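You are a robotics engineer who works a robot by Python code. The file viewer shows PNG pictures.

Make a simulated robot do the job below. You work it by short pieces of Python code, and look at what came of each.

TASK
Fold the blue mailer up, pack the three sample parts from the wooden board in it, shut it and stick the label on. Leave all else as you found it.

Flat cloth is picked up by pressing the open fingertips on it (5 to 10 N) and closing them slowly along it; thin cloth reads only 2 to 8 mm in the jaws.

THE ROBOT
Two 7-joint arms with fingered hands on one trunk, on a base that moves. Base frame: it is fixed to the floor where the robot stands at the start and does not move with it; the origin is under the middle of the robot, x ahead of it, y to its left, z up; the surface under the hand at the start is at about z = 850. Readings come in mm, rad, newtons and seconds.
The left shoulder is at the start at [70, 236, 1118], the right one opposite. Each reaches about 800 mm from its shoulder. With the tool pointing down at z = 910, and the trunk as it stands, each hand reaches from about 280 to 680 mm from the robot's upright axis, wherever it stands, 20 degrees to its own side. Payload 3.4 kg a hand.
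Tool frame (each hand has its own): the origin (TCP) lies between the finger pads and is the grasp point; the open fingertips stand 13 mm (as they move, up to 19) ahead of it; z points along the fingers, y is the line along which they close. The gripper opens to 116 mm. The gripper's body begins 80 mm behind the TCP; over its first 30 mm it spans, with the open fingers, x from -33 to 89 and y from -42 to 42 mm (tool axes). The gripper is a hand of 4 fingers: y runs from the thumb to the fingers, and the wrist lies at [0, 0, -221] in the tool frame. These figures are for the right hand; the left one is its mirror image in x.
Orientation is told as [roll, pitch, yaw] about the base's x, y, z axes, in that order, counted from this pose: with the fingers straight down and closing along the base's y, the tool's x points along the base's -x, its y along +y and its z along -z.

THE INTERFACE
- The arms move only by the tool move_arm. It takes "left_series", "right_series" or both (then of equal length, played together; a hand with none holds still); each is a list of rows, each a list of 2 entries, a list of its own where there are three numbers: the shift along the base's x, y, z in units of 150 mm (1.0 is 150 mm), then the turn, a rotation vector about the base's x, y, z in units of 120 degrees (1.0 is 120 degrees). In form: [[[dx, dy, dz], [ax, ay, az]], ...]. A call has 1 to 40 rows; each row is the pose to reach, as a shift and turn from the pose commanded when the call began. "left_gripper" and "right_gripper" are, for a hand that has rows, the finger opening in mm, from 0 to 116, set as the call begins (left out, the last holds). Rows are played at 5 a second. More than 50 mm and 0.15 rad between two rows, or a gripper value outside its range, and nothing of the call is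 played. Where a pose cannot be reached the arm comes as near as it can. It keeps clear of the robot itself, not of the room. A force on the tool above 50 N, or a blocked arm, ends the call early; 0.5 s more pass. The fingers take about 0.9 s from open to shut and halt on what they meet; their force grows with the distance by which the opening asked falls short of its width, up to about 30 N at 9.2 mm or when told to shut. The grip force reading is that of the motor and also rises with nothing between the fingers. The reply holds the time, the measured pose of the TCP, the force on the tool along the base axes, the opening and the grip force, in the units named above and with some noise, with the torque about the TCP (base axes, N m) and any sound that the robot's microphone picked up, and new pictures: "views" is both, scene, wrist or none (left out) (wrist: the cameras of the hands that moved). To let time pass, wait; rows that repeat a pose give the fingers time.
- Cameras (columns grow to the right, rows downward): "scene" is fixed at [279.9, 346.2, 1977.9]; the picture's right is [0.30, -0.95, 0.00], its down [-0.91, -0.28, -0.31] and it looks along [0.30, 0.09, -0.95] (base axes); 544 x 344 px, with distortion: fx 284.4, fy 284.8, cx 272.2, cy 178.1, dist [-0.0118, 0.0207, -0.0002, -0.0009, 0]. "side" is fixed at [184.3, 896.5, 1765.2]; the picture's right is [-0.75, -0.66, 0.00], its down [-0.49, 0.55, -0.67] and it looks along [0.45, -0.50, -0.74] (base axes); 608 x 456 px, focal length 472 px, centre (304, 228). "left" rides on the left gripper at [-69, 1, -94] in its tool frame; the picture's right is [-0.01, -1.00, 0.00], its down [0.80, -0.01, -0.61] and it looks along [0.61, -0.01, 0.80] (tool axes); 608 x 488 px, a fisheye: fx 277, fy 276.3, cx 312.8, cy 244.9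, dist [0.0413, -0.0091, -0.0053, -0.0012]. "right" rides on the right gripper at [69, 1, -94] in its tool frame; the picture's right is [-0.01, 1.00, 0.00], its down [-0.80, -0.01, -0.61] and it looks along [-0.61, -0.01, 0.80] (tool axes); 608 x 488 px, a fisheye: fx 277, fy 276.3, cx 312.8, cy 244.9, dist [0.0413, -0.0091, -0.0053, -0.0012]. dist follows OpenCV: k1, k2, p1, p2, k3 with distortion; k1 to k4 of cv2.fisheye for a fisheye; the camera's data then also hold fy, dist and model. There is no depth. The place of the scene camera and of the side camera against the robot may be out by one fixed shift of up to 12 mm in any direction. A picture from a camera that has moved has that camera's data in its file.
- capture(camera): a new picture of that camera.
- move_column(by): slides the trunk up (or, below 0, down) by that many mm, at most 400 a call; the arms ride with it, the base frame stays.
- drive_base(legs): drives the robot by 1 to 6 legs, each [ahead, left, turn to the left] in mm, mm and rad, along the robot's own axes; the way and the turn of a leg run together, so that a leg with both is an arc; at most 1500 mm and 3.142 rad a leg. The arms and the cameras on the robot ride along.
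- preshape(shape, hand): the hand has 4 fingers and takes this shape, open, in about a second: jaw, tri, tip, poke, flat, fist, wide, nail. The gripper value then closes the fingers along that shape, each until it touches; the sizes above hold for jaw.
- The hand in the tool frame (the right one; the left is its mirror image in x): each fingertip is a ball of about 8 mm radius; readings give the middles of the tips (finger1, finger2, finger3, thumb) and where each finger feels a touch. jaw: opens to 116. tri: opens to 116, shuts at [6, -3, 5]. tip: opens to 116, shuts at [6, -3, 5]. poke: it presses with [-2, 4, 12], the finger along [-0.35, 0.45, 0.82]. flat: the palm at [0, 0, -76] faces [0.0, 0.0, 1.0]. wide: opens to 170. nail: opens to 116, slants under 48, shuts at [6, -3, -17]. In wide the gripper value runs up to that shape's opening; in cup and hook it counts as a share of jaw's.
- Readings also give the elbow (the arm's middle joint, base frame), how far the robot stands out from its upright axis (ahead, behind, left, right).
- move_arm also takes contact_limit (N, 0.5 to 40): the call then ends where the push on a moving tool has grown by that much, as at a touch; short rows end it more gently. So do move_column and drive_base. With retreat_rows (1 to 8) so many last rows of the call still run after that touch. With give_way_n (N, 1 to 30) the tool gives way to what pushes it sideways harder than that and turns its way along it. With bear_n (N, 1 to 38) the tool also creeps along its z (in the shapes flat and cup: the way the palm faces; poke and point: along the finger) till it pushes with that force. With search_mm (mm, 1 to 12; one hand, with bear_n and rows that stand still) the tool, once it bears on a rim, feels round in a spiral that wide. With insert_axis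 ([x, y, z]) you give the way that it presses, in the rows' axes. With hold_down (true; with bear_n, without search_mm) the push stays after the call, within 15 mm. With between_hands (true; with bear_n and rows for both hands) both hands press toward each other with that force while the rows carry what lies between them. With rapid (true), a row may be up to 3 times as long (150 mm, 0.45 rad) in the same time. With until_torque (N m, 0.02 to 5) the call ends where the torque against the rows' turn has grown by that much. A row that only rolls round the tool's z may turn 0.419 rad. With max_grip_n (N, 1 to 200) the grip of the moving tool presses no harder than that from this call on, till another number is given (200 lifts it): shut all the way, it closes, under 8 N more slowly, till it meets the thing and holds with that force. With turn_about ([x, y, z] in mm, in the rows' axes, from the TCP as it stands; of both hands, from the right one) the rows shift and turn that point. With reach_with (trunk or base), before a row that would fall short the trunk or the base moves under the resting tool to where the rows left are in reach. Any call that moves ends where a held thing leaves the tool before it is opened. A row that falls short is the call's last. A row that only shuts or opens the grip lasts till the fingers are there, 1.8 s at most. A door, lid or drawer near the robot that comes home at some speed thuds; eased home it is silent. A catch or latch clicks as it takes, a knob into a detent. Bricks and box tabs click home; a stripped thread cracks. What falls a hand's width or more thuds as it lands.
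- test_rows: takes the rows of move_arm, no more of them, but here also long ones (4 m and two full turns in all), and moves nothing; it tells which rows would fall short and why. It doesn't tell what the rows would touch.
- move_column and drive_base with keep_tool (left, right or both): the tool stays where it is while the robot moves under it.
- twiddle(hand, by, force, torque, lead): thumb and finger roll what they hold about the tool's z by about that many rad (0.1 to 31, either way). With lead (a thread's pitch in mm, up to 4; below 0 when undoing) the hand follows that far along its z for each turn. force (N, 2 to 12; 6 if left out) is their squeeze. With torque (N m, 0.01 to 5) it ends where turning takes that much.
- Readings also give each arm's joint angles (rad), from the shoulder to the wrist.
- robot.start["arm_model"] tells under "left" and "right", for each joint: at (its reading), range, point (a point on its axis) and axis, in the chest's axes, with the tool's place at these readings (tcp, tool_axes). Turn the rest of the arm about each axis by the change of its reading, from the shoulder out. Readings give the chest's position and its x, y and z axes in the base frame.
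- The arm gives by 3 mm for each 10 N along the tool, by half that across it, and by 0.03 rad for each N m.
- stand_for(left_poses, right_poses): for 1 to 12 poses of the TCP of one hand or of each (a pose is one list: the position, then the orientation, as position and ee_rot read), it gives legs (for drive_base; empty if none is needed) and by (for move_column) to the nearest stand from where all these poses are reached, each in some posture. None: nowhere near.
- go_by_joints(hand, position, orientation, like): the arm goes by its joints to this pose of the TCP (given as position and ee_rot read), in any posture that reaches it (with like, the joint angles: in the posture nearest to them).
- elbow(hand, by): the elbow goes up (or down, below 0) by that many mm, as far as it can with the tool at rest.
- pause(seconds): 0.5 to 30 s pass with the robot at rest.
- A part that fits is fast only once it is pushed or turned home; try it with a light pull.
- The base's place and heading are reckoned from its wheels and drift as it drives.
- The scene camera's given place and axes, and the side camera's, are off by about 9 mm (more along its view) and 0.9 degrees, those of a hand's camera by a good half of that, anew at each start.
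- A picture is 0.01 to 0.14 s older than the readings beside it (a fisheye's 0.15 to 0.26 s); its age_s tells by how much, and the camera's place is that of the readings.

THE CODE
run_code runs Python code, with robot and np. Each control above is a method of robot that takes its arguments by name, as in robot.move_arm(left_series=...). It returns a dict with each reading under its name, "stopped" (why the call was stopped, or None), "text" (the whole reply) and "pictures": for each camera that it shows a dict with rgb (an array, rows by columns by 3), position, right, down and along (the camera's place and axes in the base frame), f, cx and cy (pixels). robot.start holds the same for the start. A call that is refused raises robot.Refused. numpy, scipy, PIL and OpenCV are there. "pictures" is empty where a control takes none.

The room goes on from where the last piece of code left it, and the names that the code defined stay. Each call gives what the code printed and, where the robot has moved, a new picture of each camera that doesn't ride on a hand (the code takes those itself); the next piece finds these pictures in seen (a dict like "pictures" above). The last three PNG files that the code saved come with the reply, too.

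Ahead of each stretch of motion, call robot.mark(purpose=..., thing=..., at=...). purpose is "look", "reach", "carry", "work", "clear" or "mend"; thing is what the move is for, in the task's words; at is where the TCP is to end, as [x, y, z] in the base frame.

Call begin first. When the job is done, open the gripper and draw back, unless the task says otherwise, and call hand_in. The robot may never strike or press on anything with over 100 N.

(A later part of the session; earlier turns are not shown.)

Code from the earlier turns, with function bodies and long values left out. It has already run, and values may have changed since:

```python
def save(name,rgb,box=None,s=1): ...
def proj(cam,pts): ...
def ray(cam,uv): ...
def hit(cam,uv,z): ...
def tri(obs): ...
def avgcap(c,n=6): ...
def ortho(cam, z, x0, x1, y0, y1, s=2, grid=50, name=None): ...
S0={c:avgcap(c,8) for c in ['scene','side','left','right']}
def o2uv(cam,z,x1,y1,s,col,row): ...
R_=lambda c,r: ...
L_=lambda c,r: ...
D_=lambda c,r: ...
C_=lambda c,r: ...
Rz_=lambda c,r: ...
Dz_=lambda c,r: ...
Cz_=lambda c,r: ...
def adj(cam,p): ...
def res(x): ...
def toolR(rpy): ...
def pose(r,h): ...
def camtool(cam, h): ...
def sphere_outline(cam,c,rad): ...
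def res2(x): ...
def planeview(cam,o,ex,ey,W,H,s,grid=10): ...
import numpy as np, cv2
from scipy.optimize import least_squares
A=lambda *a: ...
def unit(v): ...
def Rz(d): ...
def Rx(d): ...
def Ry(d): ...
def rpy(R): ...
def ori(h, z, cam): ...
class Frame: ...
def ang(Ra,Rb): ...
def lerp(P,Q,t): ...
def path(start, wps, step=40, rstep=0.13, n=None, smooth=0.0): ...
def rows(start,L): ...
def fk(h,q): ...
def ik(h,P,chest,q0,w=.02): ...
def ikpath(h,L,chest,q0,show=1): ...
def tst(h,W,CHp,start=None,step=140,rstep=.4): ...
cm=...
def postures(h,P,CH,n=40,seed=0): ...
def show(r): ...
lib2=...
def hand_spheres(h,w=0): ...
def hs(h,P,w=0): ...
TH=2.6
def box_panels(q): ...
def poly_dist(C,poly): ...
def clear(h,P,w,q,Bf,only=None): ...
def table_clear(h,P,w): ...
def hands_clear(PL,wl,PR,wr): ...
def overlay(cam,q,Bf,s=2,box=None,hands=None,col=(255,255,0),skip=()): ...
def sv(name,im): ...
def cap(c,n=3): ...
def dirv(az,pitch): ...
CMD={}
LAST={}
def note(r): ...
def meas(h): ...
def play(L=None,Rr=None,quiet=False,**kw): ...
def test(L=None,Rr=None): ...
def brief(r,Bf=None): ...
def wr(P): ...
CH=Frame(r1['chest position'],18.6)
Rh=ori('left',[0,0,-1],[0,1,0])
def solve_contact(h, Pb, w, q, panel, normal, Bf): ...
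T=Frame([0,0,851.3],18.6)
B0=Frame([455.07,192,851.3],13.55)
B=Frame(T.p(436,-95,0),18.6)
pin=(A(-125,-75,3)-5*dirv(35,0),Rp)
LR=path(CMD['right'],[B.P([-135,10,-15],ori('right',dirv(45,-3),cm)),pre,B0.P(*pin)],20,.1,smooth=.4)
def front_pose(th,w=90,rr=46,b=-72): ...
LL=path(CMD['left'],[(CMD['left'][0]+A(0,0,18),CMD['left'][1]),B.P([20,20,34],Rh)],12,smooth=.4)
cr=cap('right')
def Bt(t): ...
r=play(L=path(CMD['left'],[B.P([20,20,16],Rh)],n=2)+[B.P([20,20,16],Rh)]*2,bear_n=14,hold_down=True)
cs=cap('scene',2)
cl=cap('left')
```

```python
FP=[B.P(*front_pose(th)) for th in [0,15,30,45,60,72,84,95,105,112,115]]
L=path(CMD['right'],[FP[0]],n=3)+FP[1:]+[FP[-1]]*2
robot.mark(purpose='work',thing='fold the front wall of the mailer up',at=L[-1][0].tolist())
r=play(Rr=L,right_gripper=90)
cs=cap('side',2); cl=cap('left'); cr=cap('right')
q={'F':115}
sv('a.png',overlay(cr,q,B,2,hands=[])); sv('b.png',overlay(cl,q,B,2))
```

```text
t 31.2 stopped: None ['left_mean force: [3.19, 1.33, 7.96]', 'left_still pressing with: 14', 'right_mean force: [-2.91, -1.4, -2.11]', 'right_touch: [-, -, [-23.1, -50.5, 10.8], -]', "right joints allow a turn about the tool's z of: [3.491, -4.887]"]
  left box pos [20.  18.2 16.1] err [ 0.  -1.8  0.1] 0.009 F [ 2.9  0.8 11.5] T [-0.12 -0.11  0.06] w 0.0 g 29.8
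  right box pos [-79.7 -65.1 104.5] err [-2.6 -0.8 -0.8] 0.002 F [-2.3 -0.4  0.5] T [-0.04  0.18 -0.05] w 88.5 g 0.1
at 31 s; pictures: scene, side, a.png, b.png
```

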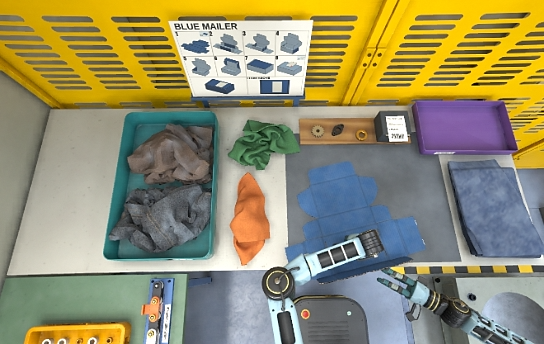

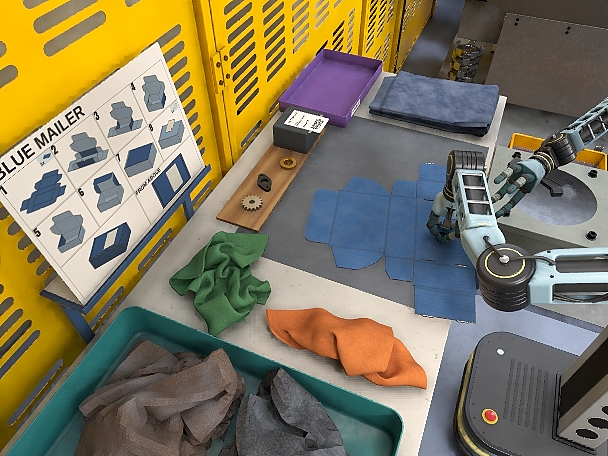

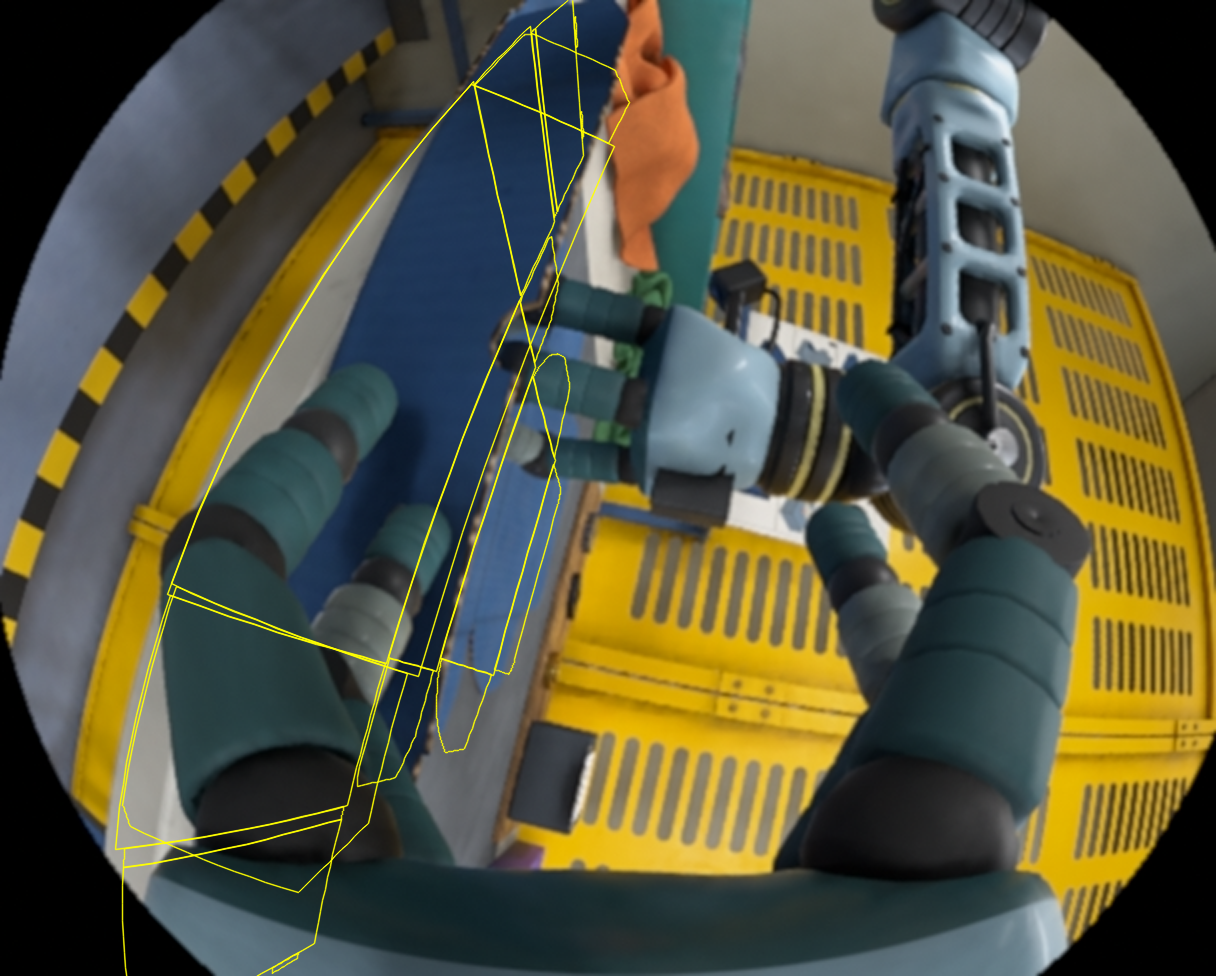

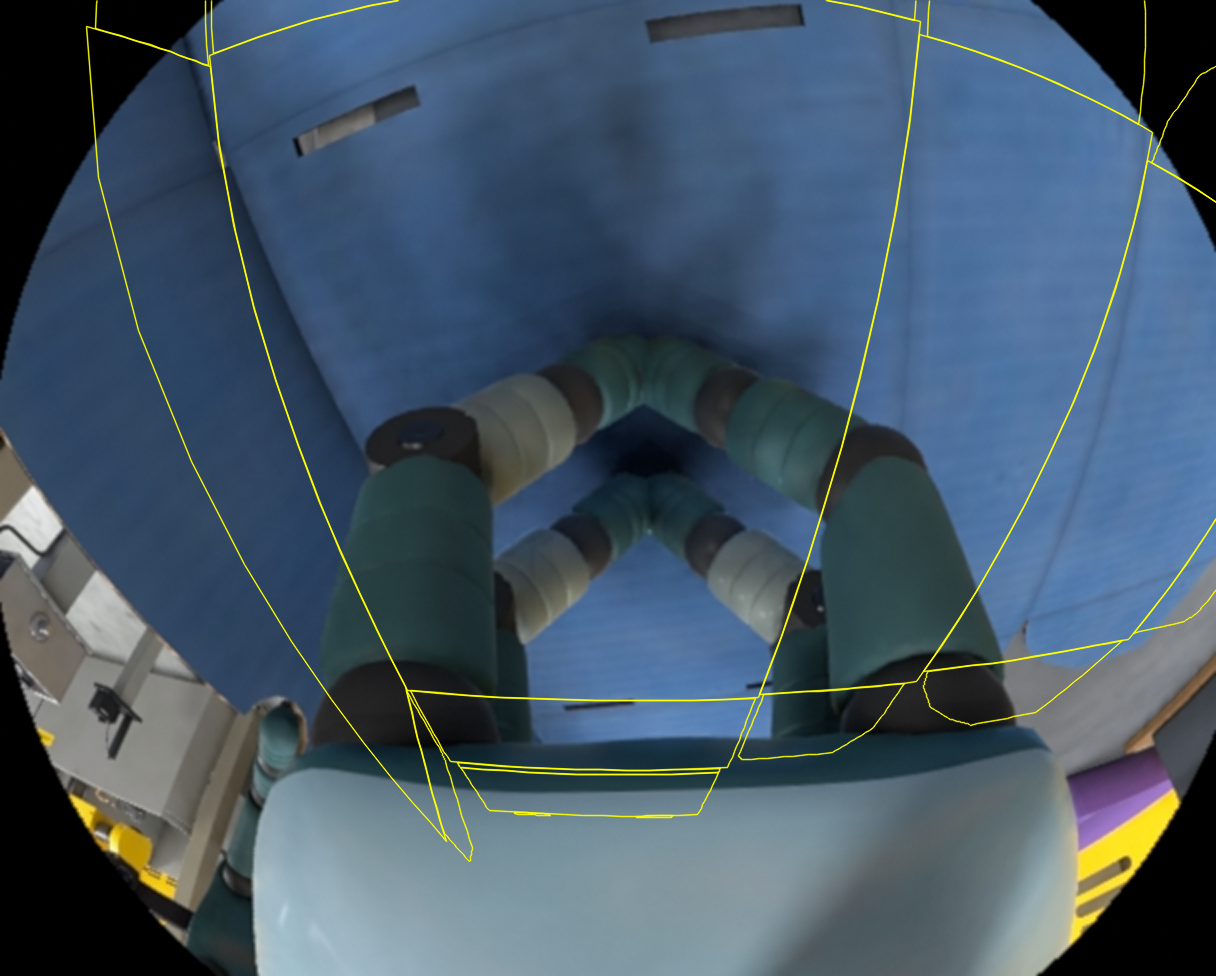

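```python
lib2=lib2.replace("def box_panels(q):","def box_panels(q,frames=False):").replace("    return out\ndef poly_dist","    return fr if frames else out\ndef poly_dist").replace("CMD={}; LAST={}","")
lib3=r'''
def lm(q,panel,a,b,side=0):
    F=box_panels(q,True)[panel]; return F[0]+F[1]@A(a,b,side*TH/2)
def fitbox(pts,Bf,q,free,pose_free=True,s=2,lines=(),verbose=True):
    # pts: (cam,(col,row) in a picture scaled by s,panel,a,b[,side]); lines: (cam,(col,row),panel,(a,b),(a,b))
    def unpack(x):
        qq=dict(q); qq.update({k:x[3+i] for i,k in enumerate(free)})
        return Frame(Bf.p(x[0],x[1],0),Bf.deg+x[2]),qq
    def uvf(uv): return np.array(uv[:2],float)/(uv[2] if len(uv)>2 else s)-.5+(np.array(uv[3:5]) if len(uv)>3 else 0)
    def f(x):
        Bn,qq=unpack(x); r=list(x[:3]*(1e-3 if pose_free else 10))+[(x[3+i]-q.get(k,0))*.01 for i,k in enumerate(free)]
        for o in pts:
            cam=o[0]; P=Bn.p(lm(qq,*o[2:])); w=ray(cam,uvf(o[1])); d=P-cam['position']; e=np.cross(w,d)
            r+=list(e/(1+np.linalg.norm(d)/400))
        for cam,uv,pn,p1,p2 in lines:
            a=Bn.p(lm(qq,pn,*p1)); b=Bn.p(lm(qq,pn,*p2)); w=ray(cam,uvf(uv)); n=unit(np.cross(w,b-a))
            r.append(n@(a-cam['position'])/(1+np.linalg.norm(a-cam['position'])/400))
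        return np.array(r)
    so=least_squares(f,np.r_[0,0,0,[q.get(k,0.) for k in free]].astype(float),loss='soft_l1',diff_step=None,x_scale=1.)
    Bn,qq=unpack(so.x)
    if verbose:
        k=3+len(free); print('shift',so.x[:3].round(1),'T',T.inv(Bn.o).round(1),round(Bn.deg-T.deg,1),{k:round(float(qq[k]),1) for k in free},'res',np.linalg.norm(so.fun[k:k+3*len(pts)].reshape(-1,3),axis=1).round(1),so.fun[k+3*len(pts):].round(1))
    return Bn,qq
'''
exec(lib2); exec(lib3); open('lib2.py','w').write(lib2); open('lib3.py','w').write(lib3)
B1,q=fitbox([(cl,(297,146),'base',-52.4,106.5,1),(cl,(417,96),'base',-23.2,106.5,1),(cl,(649,31),'base',23.2,106.5,1),(cl,(802,15),'base',52.4,106.5,1),(cl,(565,707),'base',-52.4,-106.5,1),(cl,(633,702),'base',-23.2,-106.5,1),(cl,(1026,622),'lid',147,-103,1)],B,{'F':80},['F'],
 lines=[(cl,(2,432),'F',(-143,0),(-143,50)),(cl,(218,712),'F',(-143,0),(-143,50)),(cr,(470,545),'F',(-143,0),(-143,50)),(cr,(580,190),'F',(-143,0),(-143,50))])
sv('a.png',overlay(cr,q,B1,2,hands=[])); sv('b.png',overlay(cl,q,B1,2)); sv('c.png',overlay(cap('scene',2),q,B1,5,(210,130,440,310)))
```

```text
shift [21.  -5.9 12.6] T [ 457.  -100.9    0. ] 12.6 {'F': 80.5} res [1.1 0.8 0.4 0.6 1.3 0.9 1.2] [ 0.8  3.1 -0.  -1.3]
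at 31 s; pictures: a.png, b.png, c.png
```

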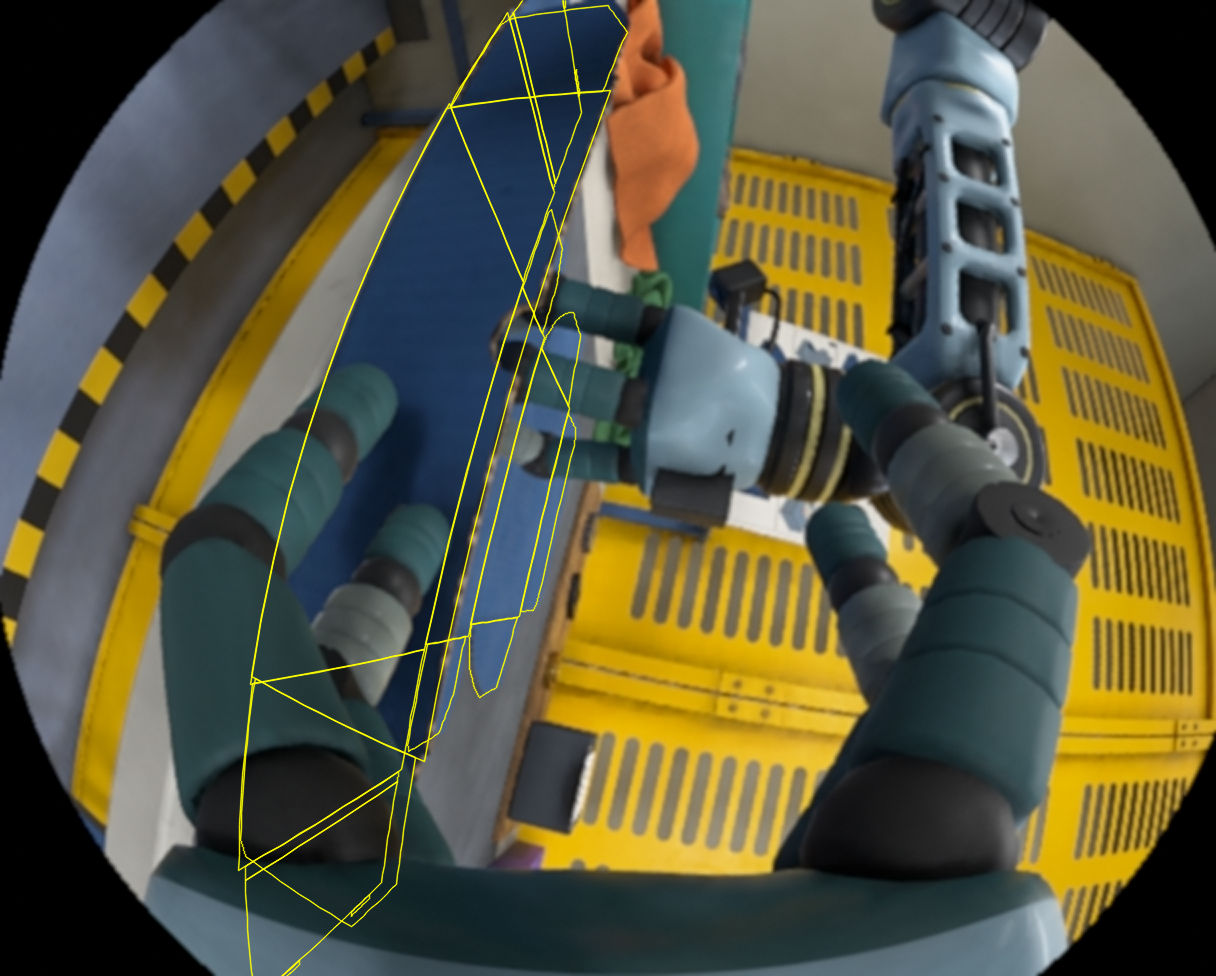

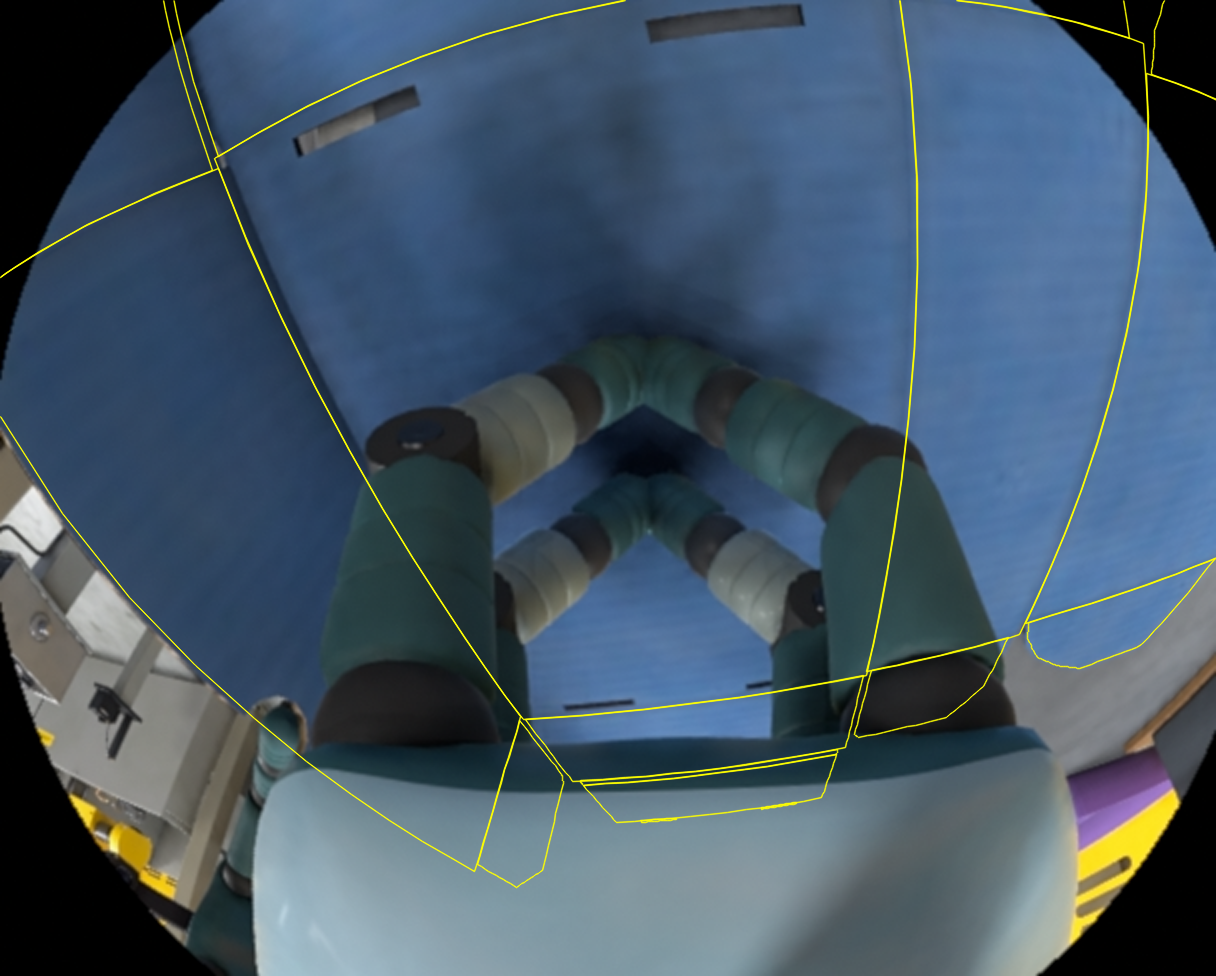

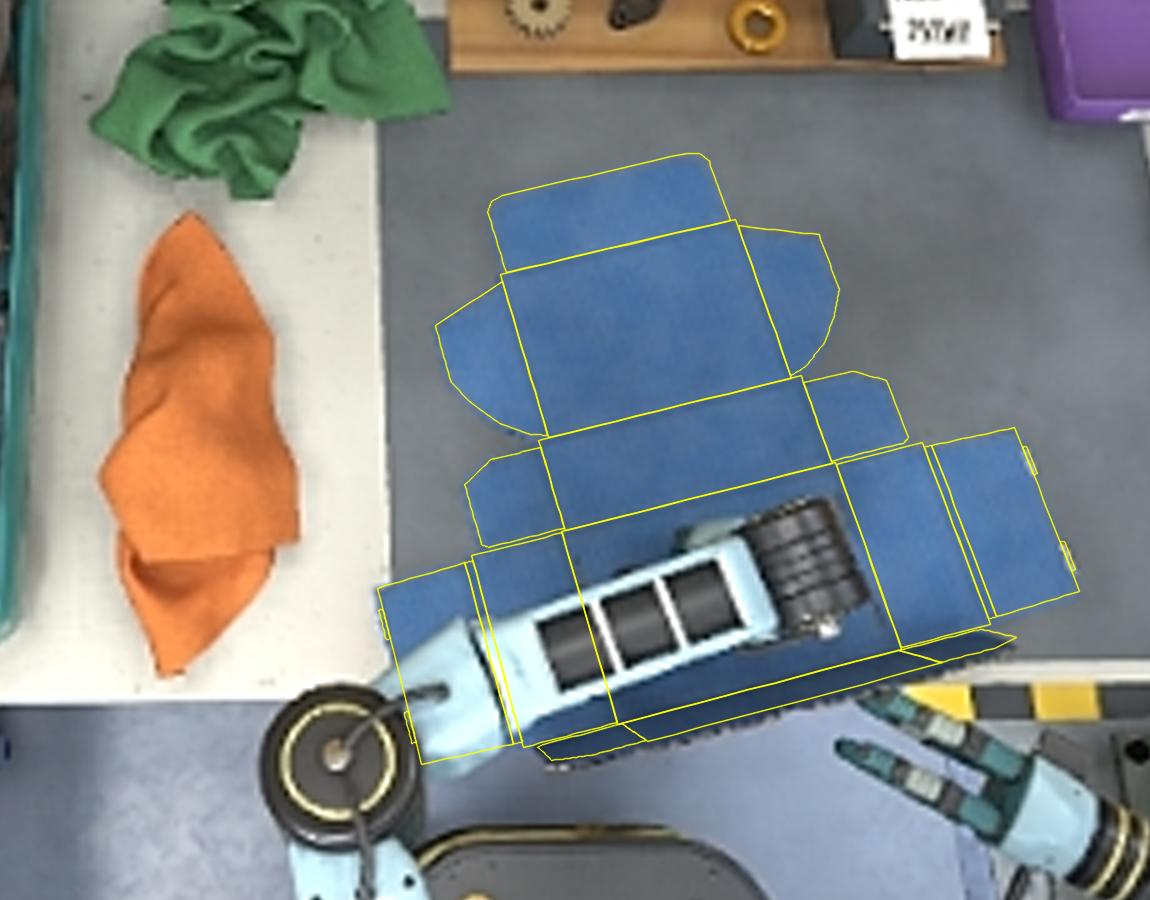

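```python
B=B1
def front_pose(th,w=90,rr=50,b=-5,az=55,pitch=None):
    t=np.radians(th); e=A(-np.cos(t),0,np.sin(t)); n=A(-np.sin(t),0,-np.cos(t))
    pitch=np.interp(th,[60,90,130],[0,3,8])
    R=ori('right',dirv(az,pitch),cm); ys=-np.sign(R[2,1])
    tip=A(-73.2,b,TH/2)+rr*e
    P=(tip-R@A(0,ys*(w/2+8),5),R)
    C,r,tag=hs('right',P,w); S=hand_spheres('right',w); low=(S[:,1]*ys>0)&(tag>=3)&(tag<8); pl=box_panels({'F':th})['F']
    d=60.
    while d>-10 and (poly_dist(C[low]+d*n,pl)-r[low]-TH/2).min()>0: d-=.5
    return (P[0]+d*n,R)
print(B.I(CMD['right'])[0],B.I(CMD['left'])[0])
Hold=B.P([22,0,15.5],Rh); FP=[]
for th in [35,50,70,90,100,110,120,130]:
    P=front_pose(th); Pw=B.P(*P); FP.append(Pw); c=clear('right',Pw,90,{'F':th},B)
    print(th,P[0].round(),'F',c['F'],'ear',c['eFR'],'base',c['base'][0],'table',table_clear('right',Pw,90)[0],'hands',hands_clear(Hold,0,Pw,90),round(np.linalg.norm(wr(Pw)-CH.p(67,-238,0))),clear('left',Hold,0,{'F':th},B)['F'])
CMD['left']=(A(*meas('left')[0][:2],851.3+13.1),CMD['left'][1])
CMD['right']=(CMD['right'][0]+T.R@A(-1.5,0,-.5),CMD['right'][1])
cur=B.I(CMD['right']); P35=front_pose(35)
LR=path(CMD['right'],[B.P(cur[0]+A(-22,15,-8),cur[1]),B.P(*P35)],14,.08,smooth=.45)
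print(len(LR))
c0=CMD['left']; up=(c0[0]+A(0,0,7),c0[1])
LL=[c0,c0,c0,up]+path(up,[B.P([22,0,20],Rh)],12,.1)+[B.P([22,0,z],Rh) for z in (14,9.5,6.5,6.5,6.5)]
test(L=LL,Rr=LR)
```

```text
[-108.466  -35.589  105.326] [ 4.678 25.499 16.   ]
35 [-127.   -9.   68.] F (np.float64(-0.2), 7) ear (np.float64(24.6), 10) base 29.0 table 27.3 hands 81.0 319 (np.float64(64.7), 3)
50 [-124.   -9.   79.] F (np.float64(-0.2), 7) ear (np.float64(30.6), 14) base 31.7 table 30.9 hands 78.1 311 (np.float64(64.7), 3)
70 [-116.   -8.   93.] F (np.float64(-0.0), 7) ear (np.float64(42.9), 0) base 36.5 table 37.2 hands 69.5 301 (np.float64(62.6), 3)
90 [-101.   -6.  104.] F (np.float64(-0.4), 7) ear (np.float64(49.7), 1) base 42.2 table 42.6 hands 54.7 295 (np.float64(52.0), 3)
100 [-91.  -4. 108.] F (np.float64(-0.5), 7) ear (np.float64(52.2), 2) base 45.1 table 43.9 hands 45.8 295 (np.float64(42.4), 2)
110 [-81.  -3. 109.] F (np.float64(-0.0), 7) ear (np.float64(53.0), 2) base 44.6 table 45.2 hands 36.5 297 (np.float64(30.2), 2)
120 [-70.  -1. 109.] F (np.float64(-0.1), 7) ear (np.float64(53.0), 3) base 43.2 table 45.6 hands 25.6 302 (np.float64(18.7), 2)
130 [-59.  -0. 105.] F (np.float64(-0.1), 7) ear (np.float64(52.0), 3) base 40.0 table 42.6 hands 14.7 309 (np.float64(9.5), 2)
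5
12 rows: every row is in reach
at 31 s; pictures: scene, side
```

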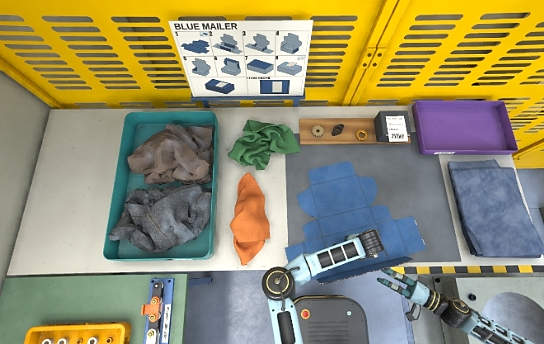

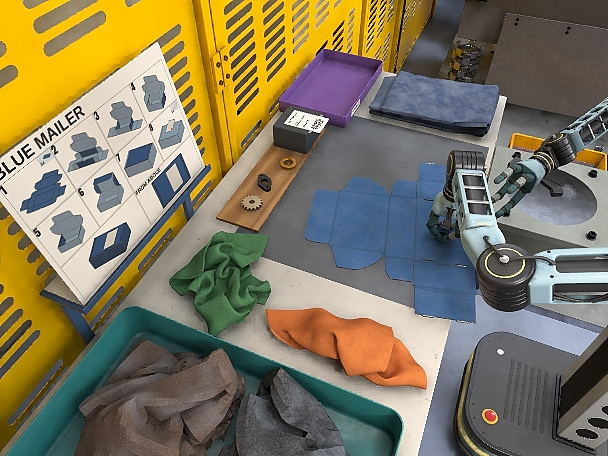

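```python
robot.mark(purpose='mend',thing='firmer hold on the mailer base, pushing finger to the middle of the front wall',at=LR[-1][0].tolist())
r=play(L=LL,Rr=LR)
cl=cap('left'); cr=cap('right')
q={'F':55}
sv('a.png',overlay(cr,q,B,2,hands=[])); sv('b.png',overlay(cl,q,B,2))
```

```text
t 34.6 stopped: None ['left_mean force: [-0.93, 2.82, 29.61]', 'right_mean force: [0.17, 0.18, -0.06]', "left joints allow a turn about the tool's z of: [4.363, -1.92]", "right joints allow a turn about the tool's z of: [2.967, -4.538]"]
  left box pos [22.5  0.3 15.3] err [0.5 0.3 8.8] 0.006 F [ 0.4  3.2 30.2] T [0.03 0.03 0.05] w 0.0 g 30.0
  right box pos [-126.1   -9.1   67.8] err [ 1.3 -0.  -0.4] 0.006 F [-0.6 -0.4  0.7] T [0.01 0.   0.  ] w 89.9 g 0.1
at 35 s; pictures: scene, side, a.png, b.png
```

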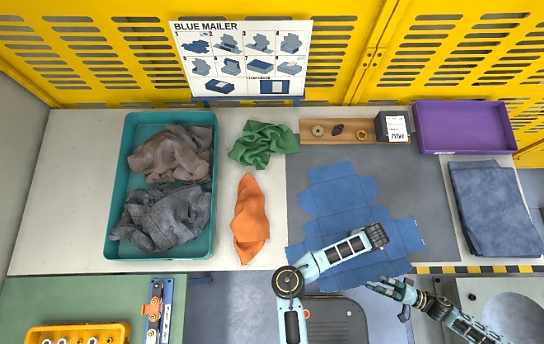

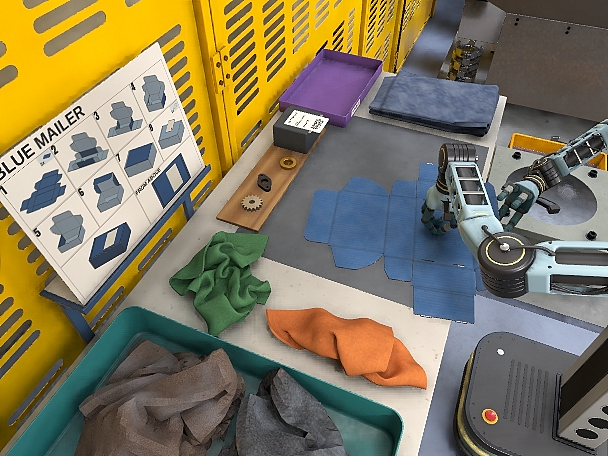

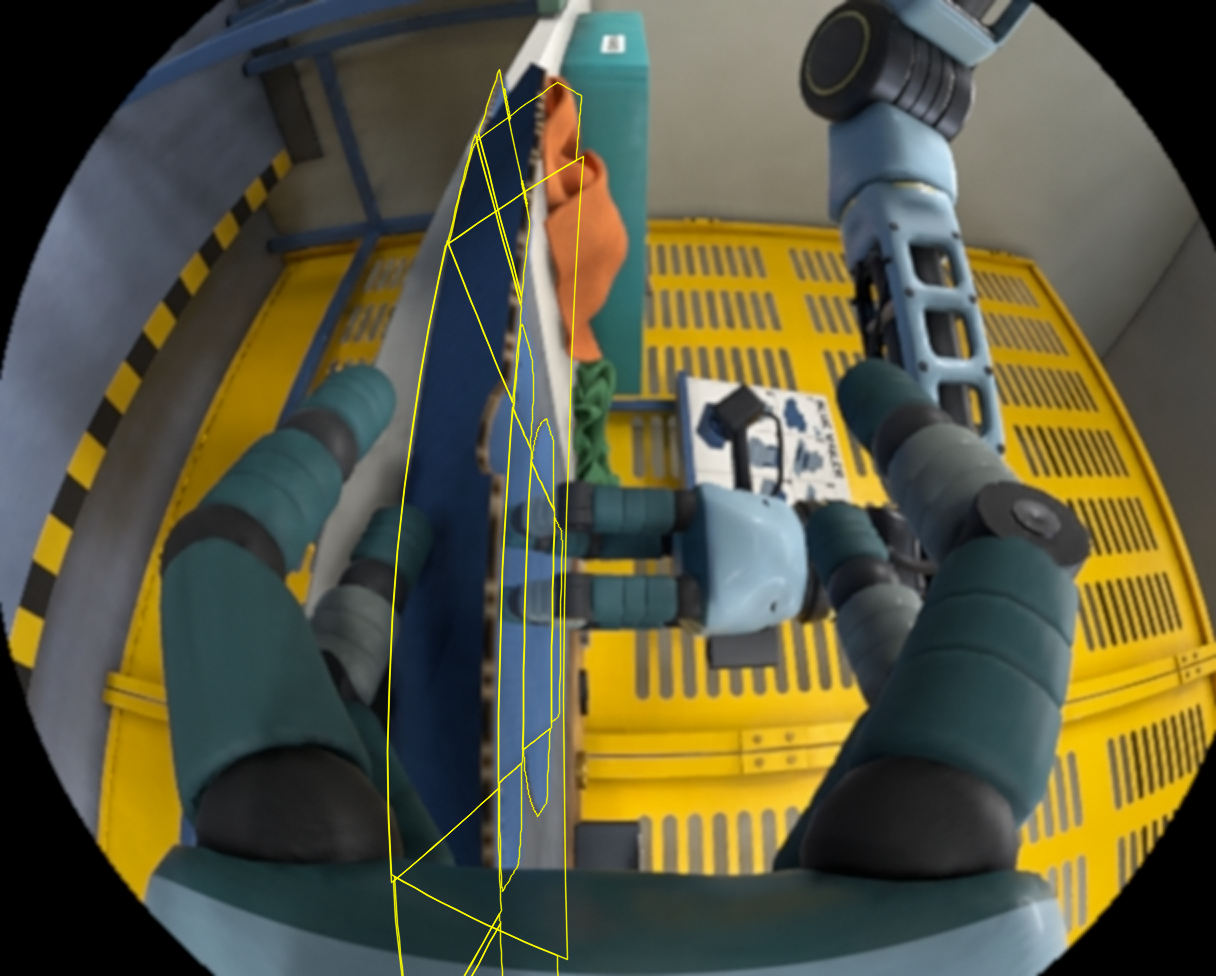

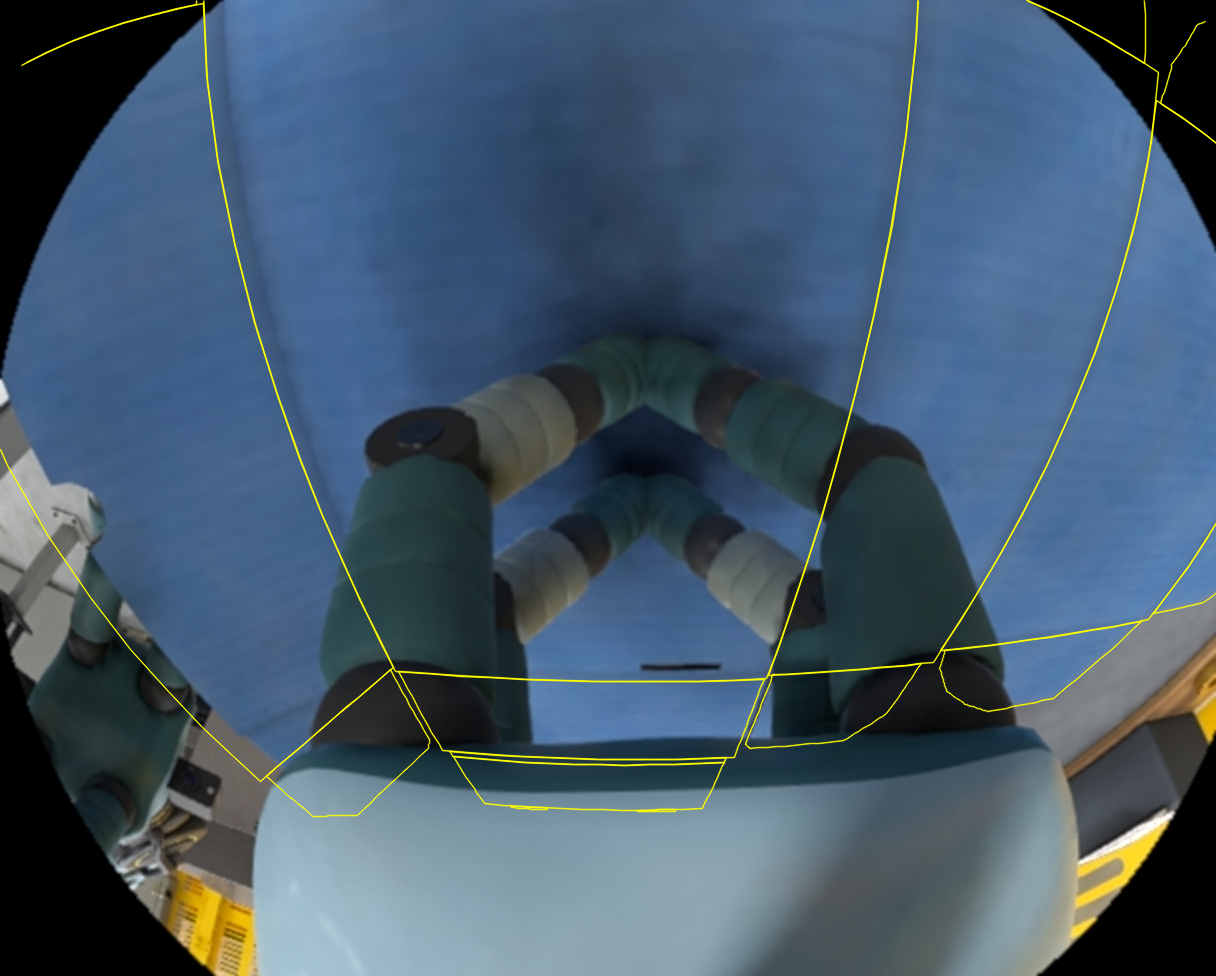

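```python
_,q=fitbox([],B,{'F':40},['F'],pose_free=False,lines=[(cr,(487,600),'F',(-143,0),(-143,50)),(cr,(487,800),'F',(-143,0),(-143,50)),(cr,(513,300),'F',(-143,0),(-143,50)),(cr,(535,150),'F',(-143,0),(-143,50))])
_,q=fitbox([],B,{'F':40},['F'],pose_free=False,lines=[(cl,(20,412),'F',(-143,0),(-143,50)),(cl,(130,612),'F',(-143,0),(-143,50)),(cl,(270,755),'F',(-143,0),(-143,50))])
print(clear('right',meas('right'),90,q,B)['F'])
save('a.png',cr['rgb'],(200,20,330,440),4)
```

```text
shift [-0.  0. -0.] T [ 457.  -100.9    0. ] 12.6 {'F': 39.1} res [] [ 0.3 -0.1  0.  -0.2]
shift [ 0. -0.  0.] T [ 457.  -100.9    0. ] 12.6 {'F': 33.5} res [] [-0.1  1.5 -1.3]
(np.float64(-1.6), 7)
at 35 s; pictures: a.png
```

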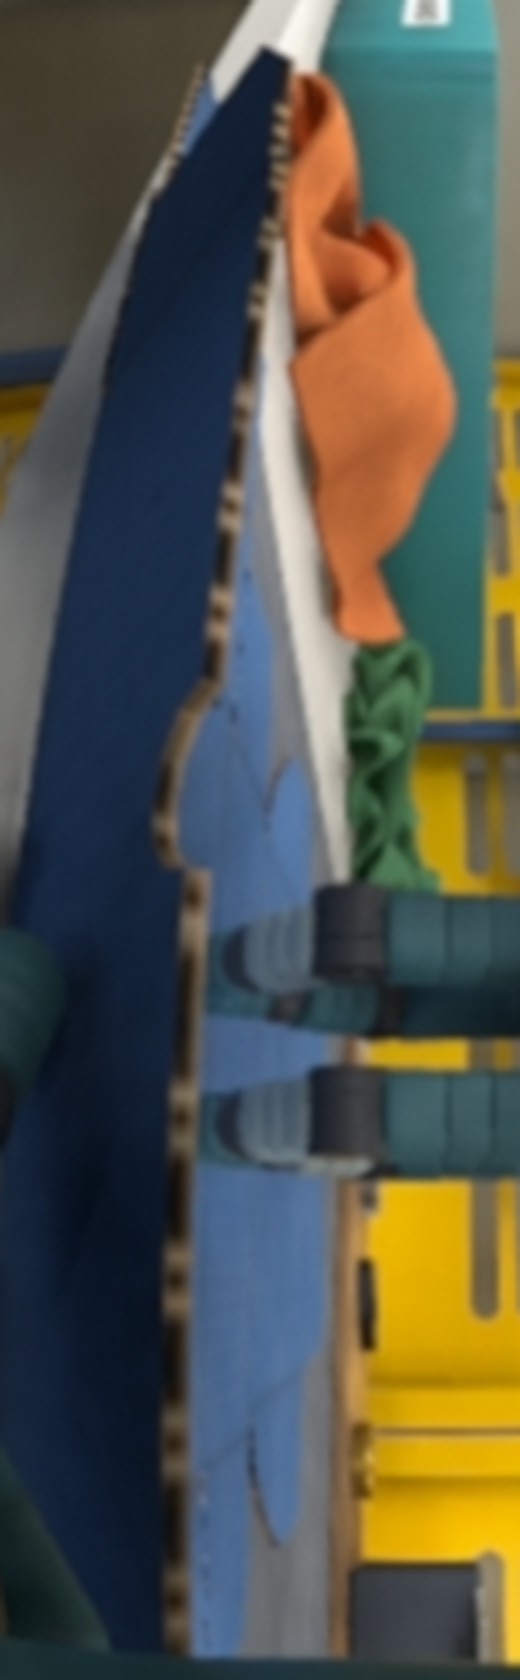

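```python
L=[B.P(*front_pose(th)) for th in [50,66,82,97,110,120,127,130]]
robot.mark(purpose='work',thing='crease the front wall of the mailer past upright',at=L[-1][0].tolist())
r=play(Rr=L)
for i in range(2):
    r=note(robot.pause(seconds=.8)); brief(r)
cl=cap('left'); cr=cap('right')
q={'F':130}
sv('a.png',overlay(cr,q,B,2,hands=[])); sv('b.png',overlay(cl,q,B,2))
```

```text
t 36.8 stopped: None ['right_touch: [-, -, [-22.2, -51.6, 14.1], -]', "right joints allow a turn about the tool's z of: [3.316, -4.887]"]
  left box pos [22.5  0.3 15.3] err [0.5 0.3 8.8] 0.007 F [ 1.4  4.  29.7] T [0.   0.   0.06] w 0.0 g 29.6
  right box pos [-58.6  -0.3 108.6] err [ 0.7 -0.3  3.2] 0.004 F [-2.1  0.7  3. ] T [-0.04  0.03 -0.03] w 88.8 g 0.1
t 37.6 stopped: None ['left_mean force: [-0.68, 2.3, 28.8]', 'right_mean force: [-1.49, -0.23, 3.1]', 'right_touch: [-, -, [-22.8, -57.8, 11.5], -]']
  left box pos [22.5  0.3 15.3] err [0.5 0.3 8.8] 0.006 F [ 0.3  3.  28.5] T [ 0.   -0.01  0.06] w 0.0 g 30.2
  right box pos [-58.3   0.1 108.8] err [0.9 0.2 3.4] 0.007 F [-1.2  0.7  3.1] T [-0.03  0.02  0.02] w 89.8 g 0.0
t 38.4 stopped: None ['left_mean force: [-0.52, 2.6, 28.59]', 'right_mean force: [-1.86, 0.23, 3.12]', 'right_touch: [-, -, [-22.7, -59.3, 11.7], -]']
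  left box pos [22.5  0.3 15.3] err [0.5 0.3 8.8] 0.006 F [ 0.7  2.5 28.7] T [0.02 0.01 0.04] w 0.0 g 30.1
  right box pos [-58.3   0.1 108.9] err [0.9 0.2 3.5] 0.007 F [-0.9  0.1  2.9] T [-0.01 -0.04  0.03] w 90.1 g 0.1
at 38 s; pictures: scene, side, a.png, b.png
```

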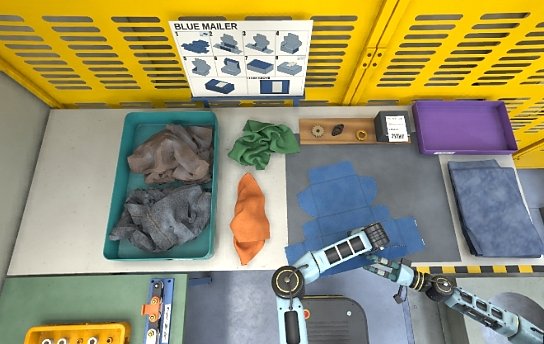

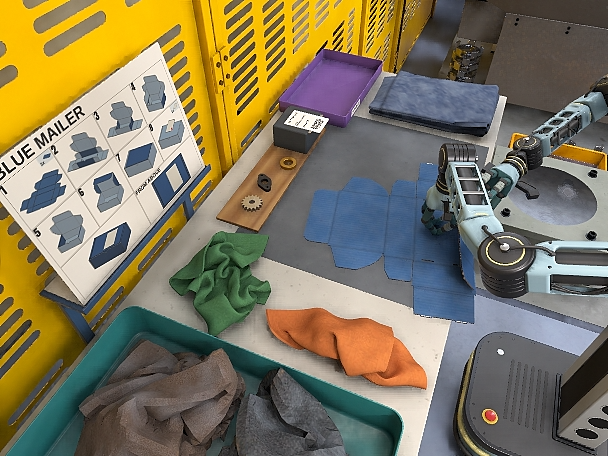

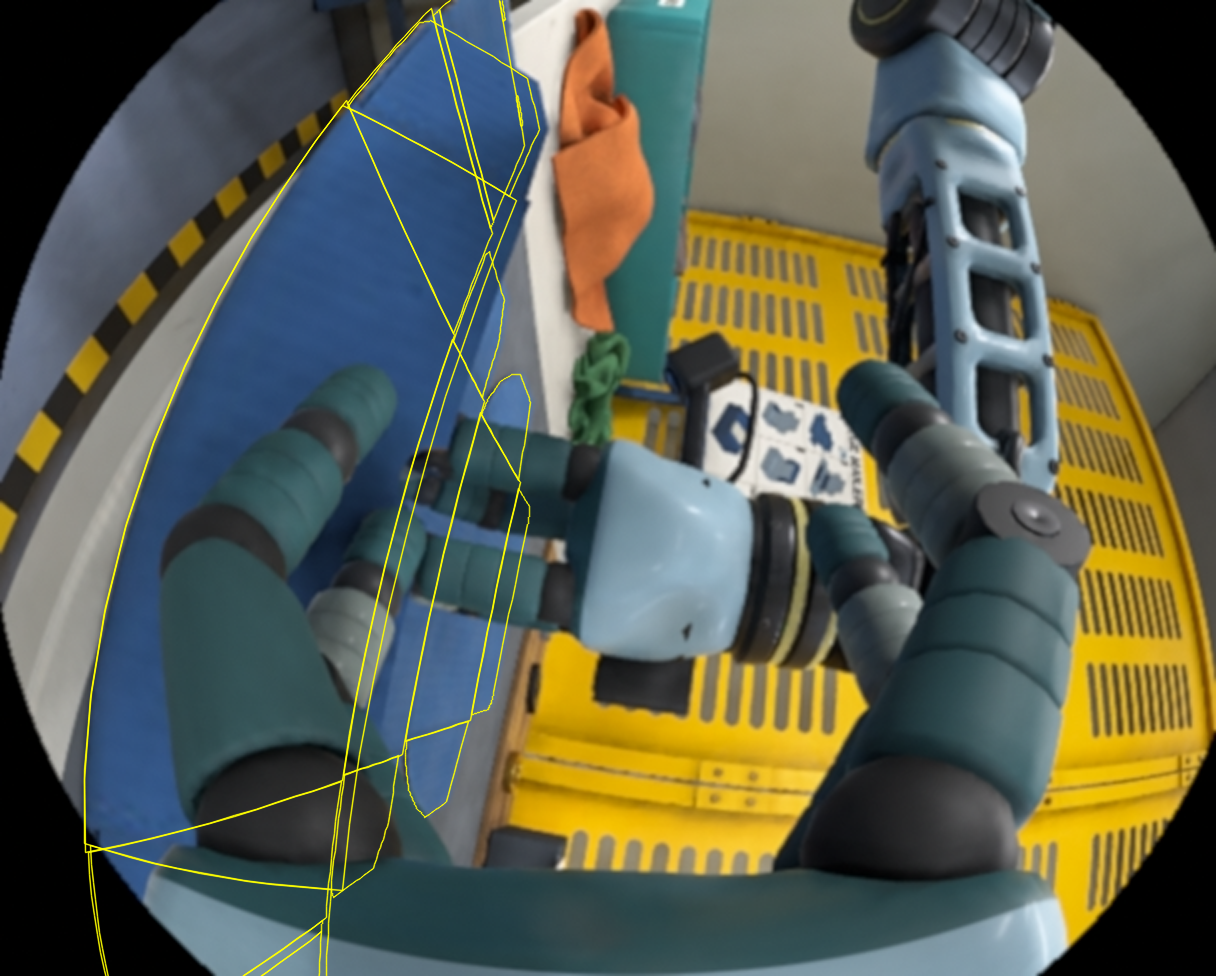

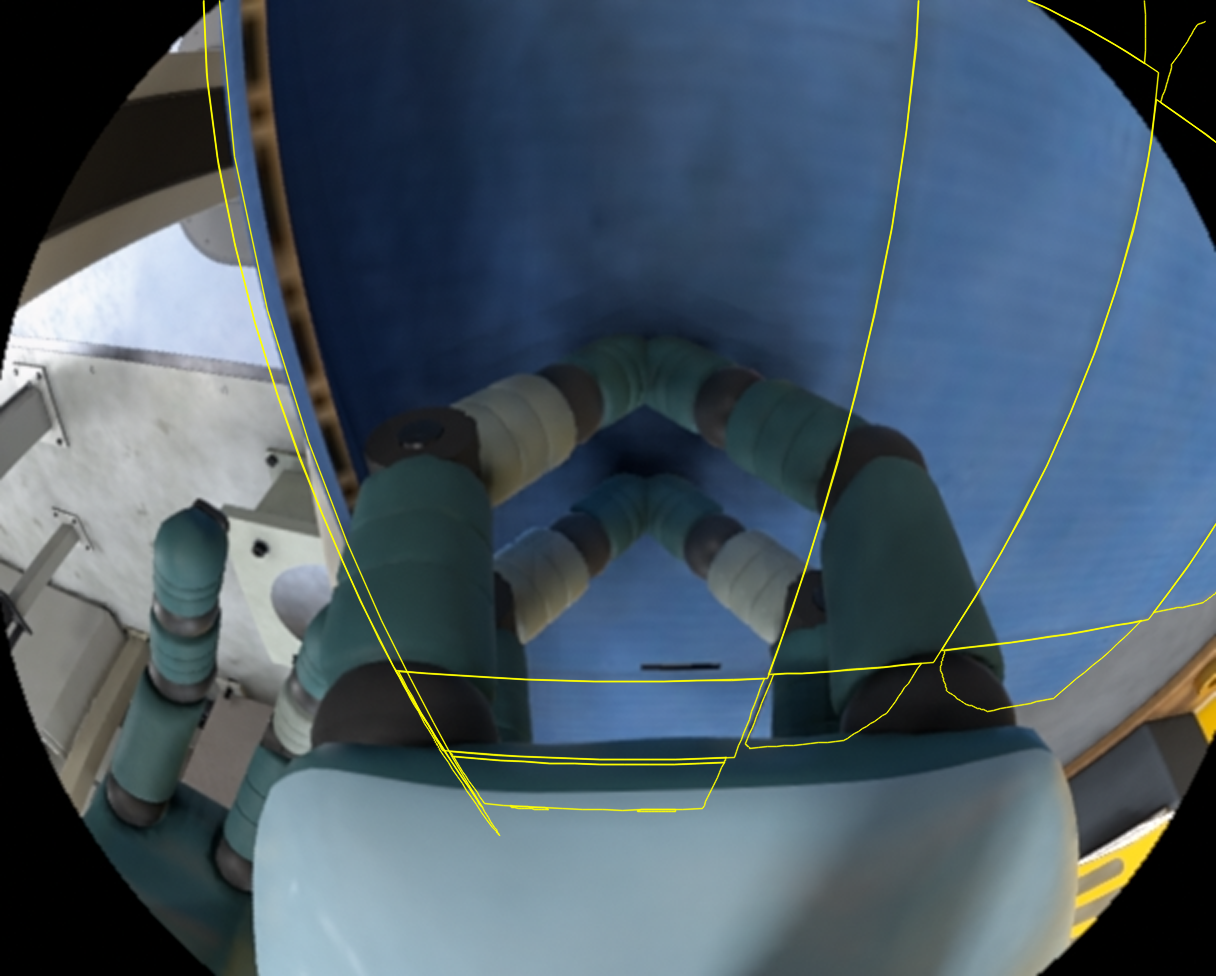

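```python
cl=cap('left',8); cr=cap('right',8)
def zoom(cam,box,s,g=1.0):
    im=cam['rgb'][box[1]:box[3],box[0]:box[2]].astype(float)/255
    return cv2.resize((im**g*255).astype(np.uint8),None,fx=s,fy=s,interpolation=cv2.INTER_CUBIC)
a=zoom(cl,(65,235,135,325),10,.6); b=zoom(cr,(395,240,465,330),10,.6)
sv('a.png',np.hstack([a,b]))
p,R=meas('right'); tips=np.array(LAST['right_fingertips']); print(tips); print('view dir in tool',[unit(R.T@(p+R@t-cl['position'])).round(2) for t in tips],[np.linalg.norm(p+R@t-cl['position']).round() for t in tips],[proj(cl,p+R@t).round() for t in tips])
sv('b.png',np.hstack([zoom(S0['left'],(170,225,230,285),12,.6),zoom(S0['left'],(415,225,475,285),12,.6)]))
```

```text
[[ 19.1  52.6   5.2]
 [-19.   53.2   5.3]
 [-18.  -54.1   4.1]
 [ 19.5 -52.6   4.5]]
view dir in tool [array([ 0.39,  0.33, -0.86]), array([ 0.04,  0.36, -0.93]), array([ 0.04, -0.6 , -0.8 ]), array([ 0.34, -0.56, -0.75])] [np.float64(108.0), np.float64(100.0), np.float64(118.0), np.float64(125.0)] [array([277313.,    473.]), array([277313.,    571.]), array([165., 321.]), array([ 87., 274.])]
at 38 s; pictures: a.png, b.png
```

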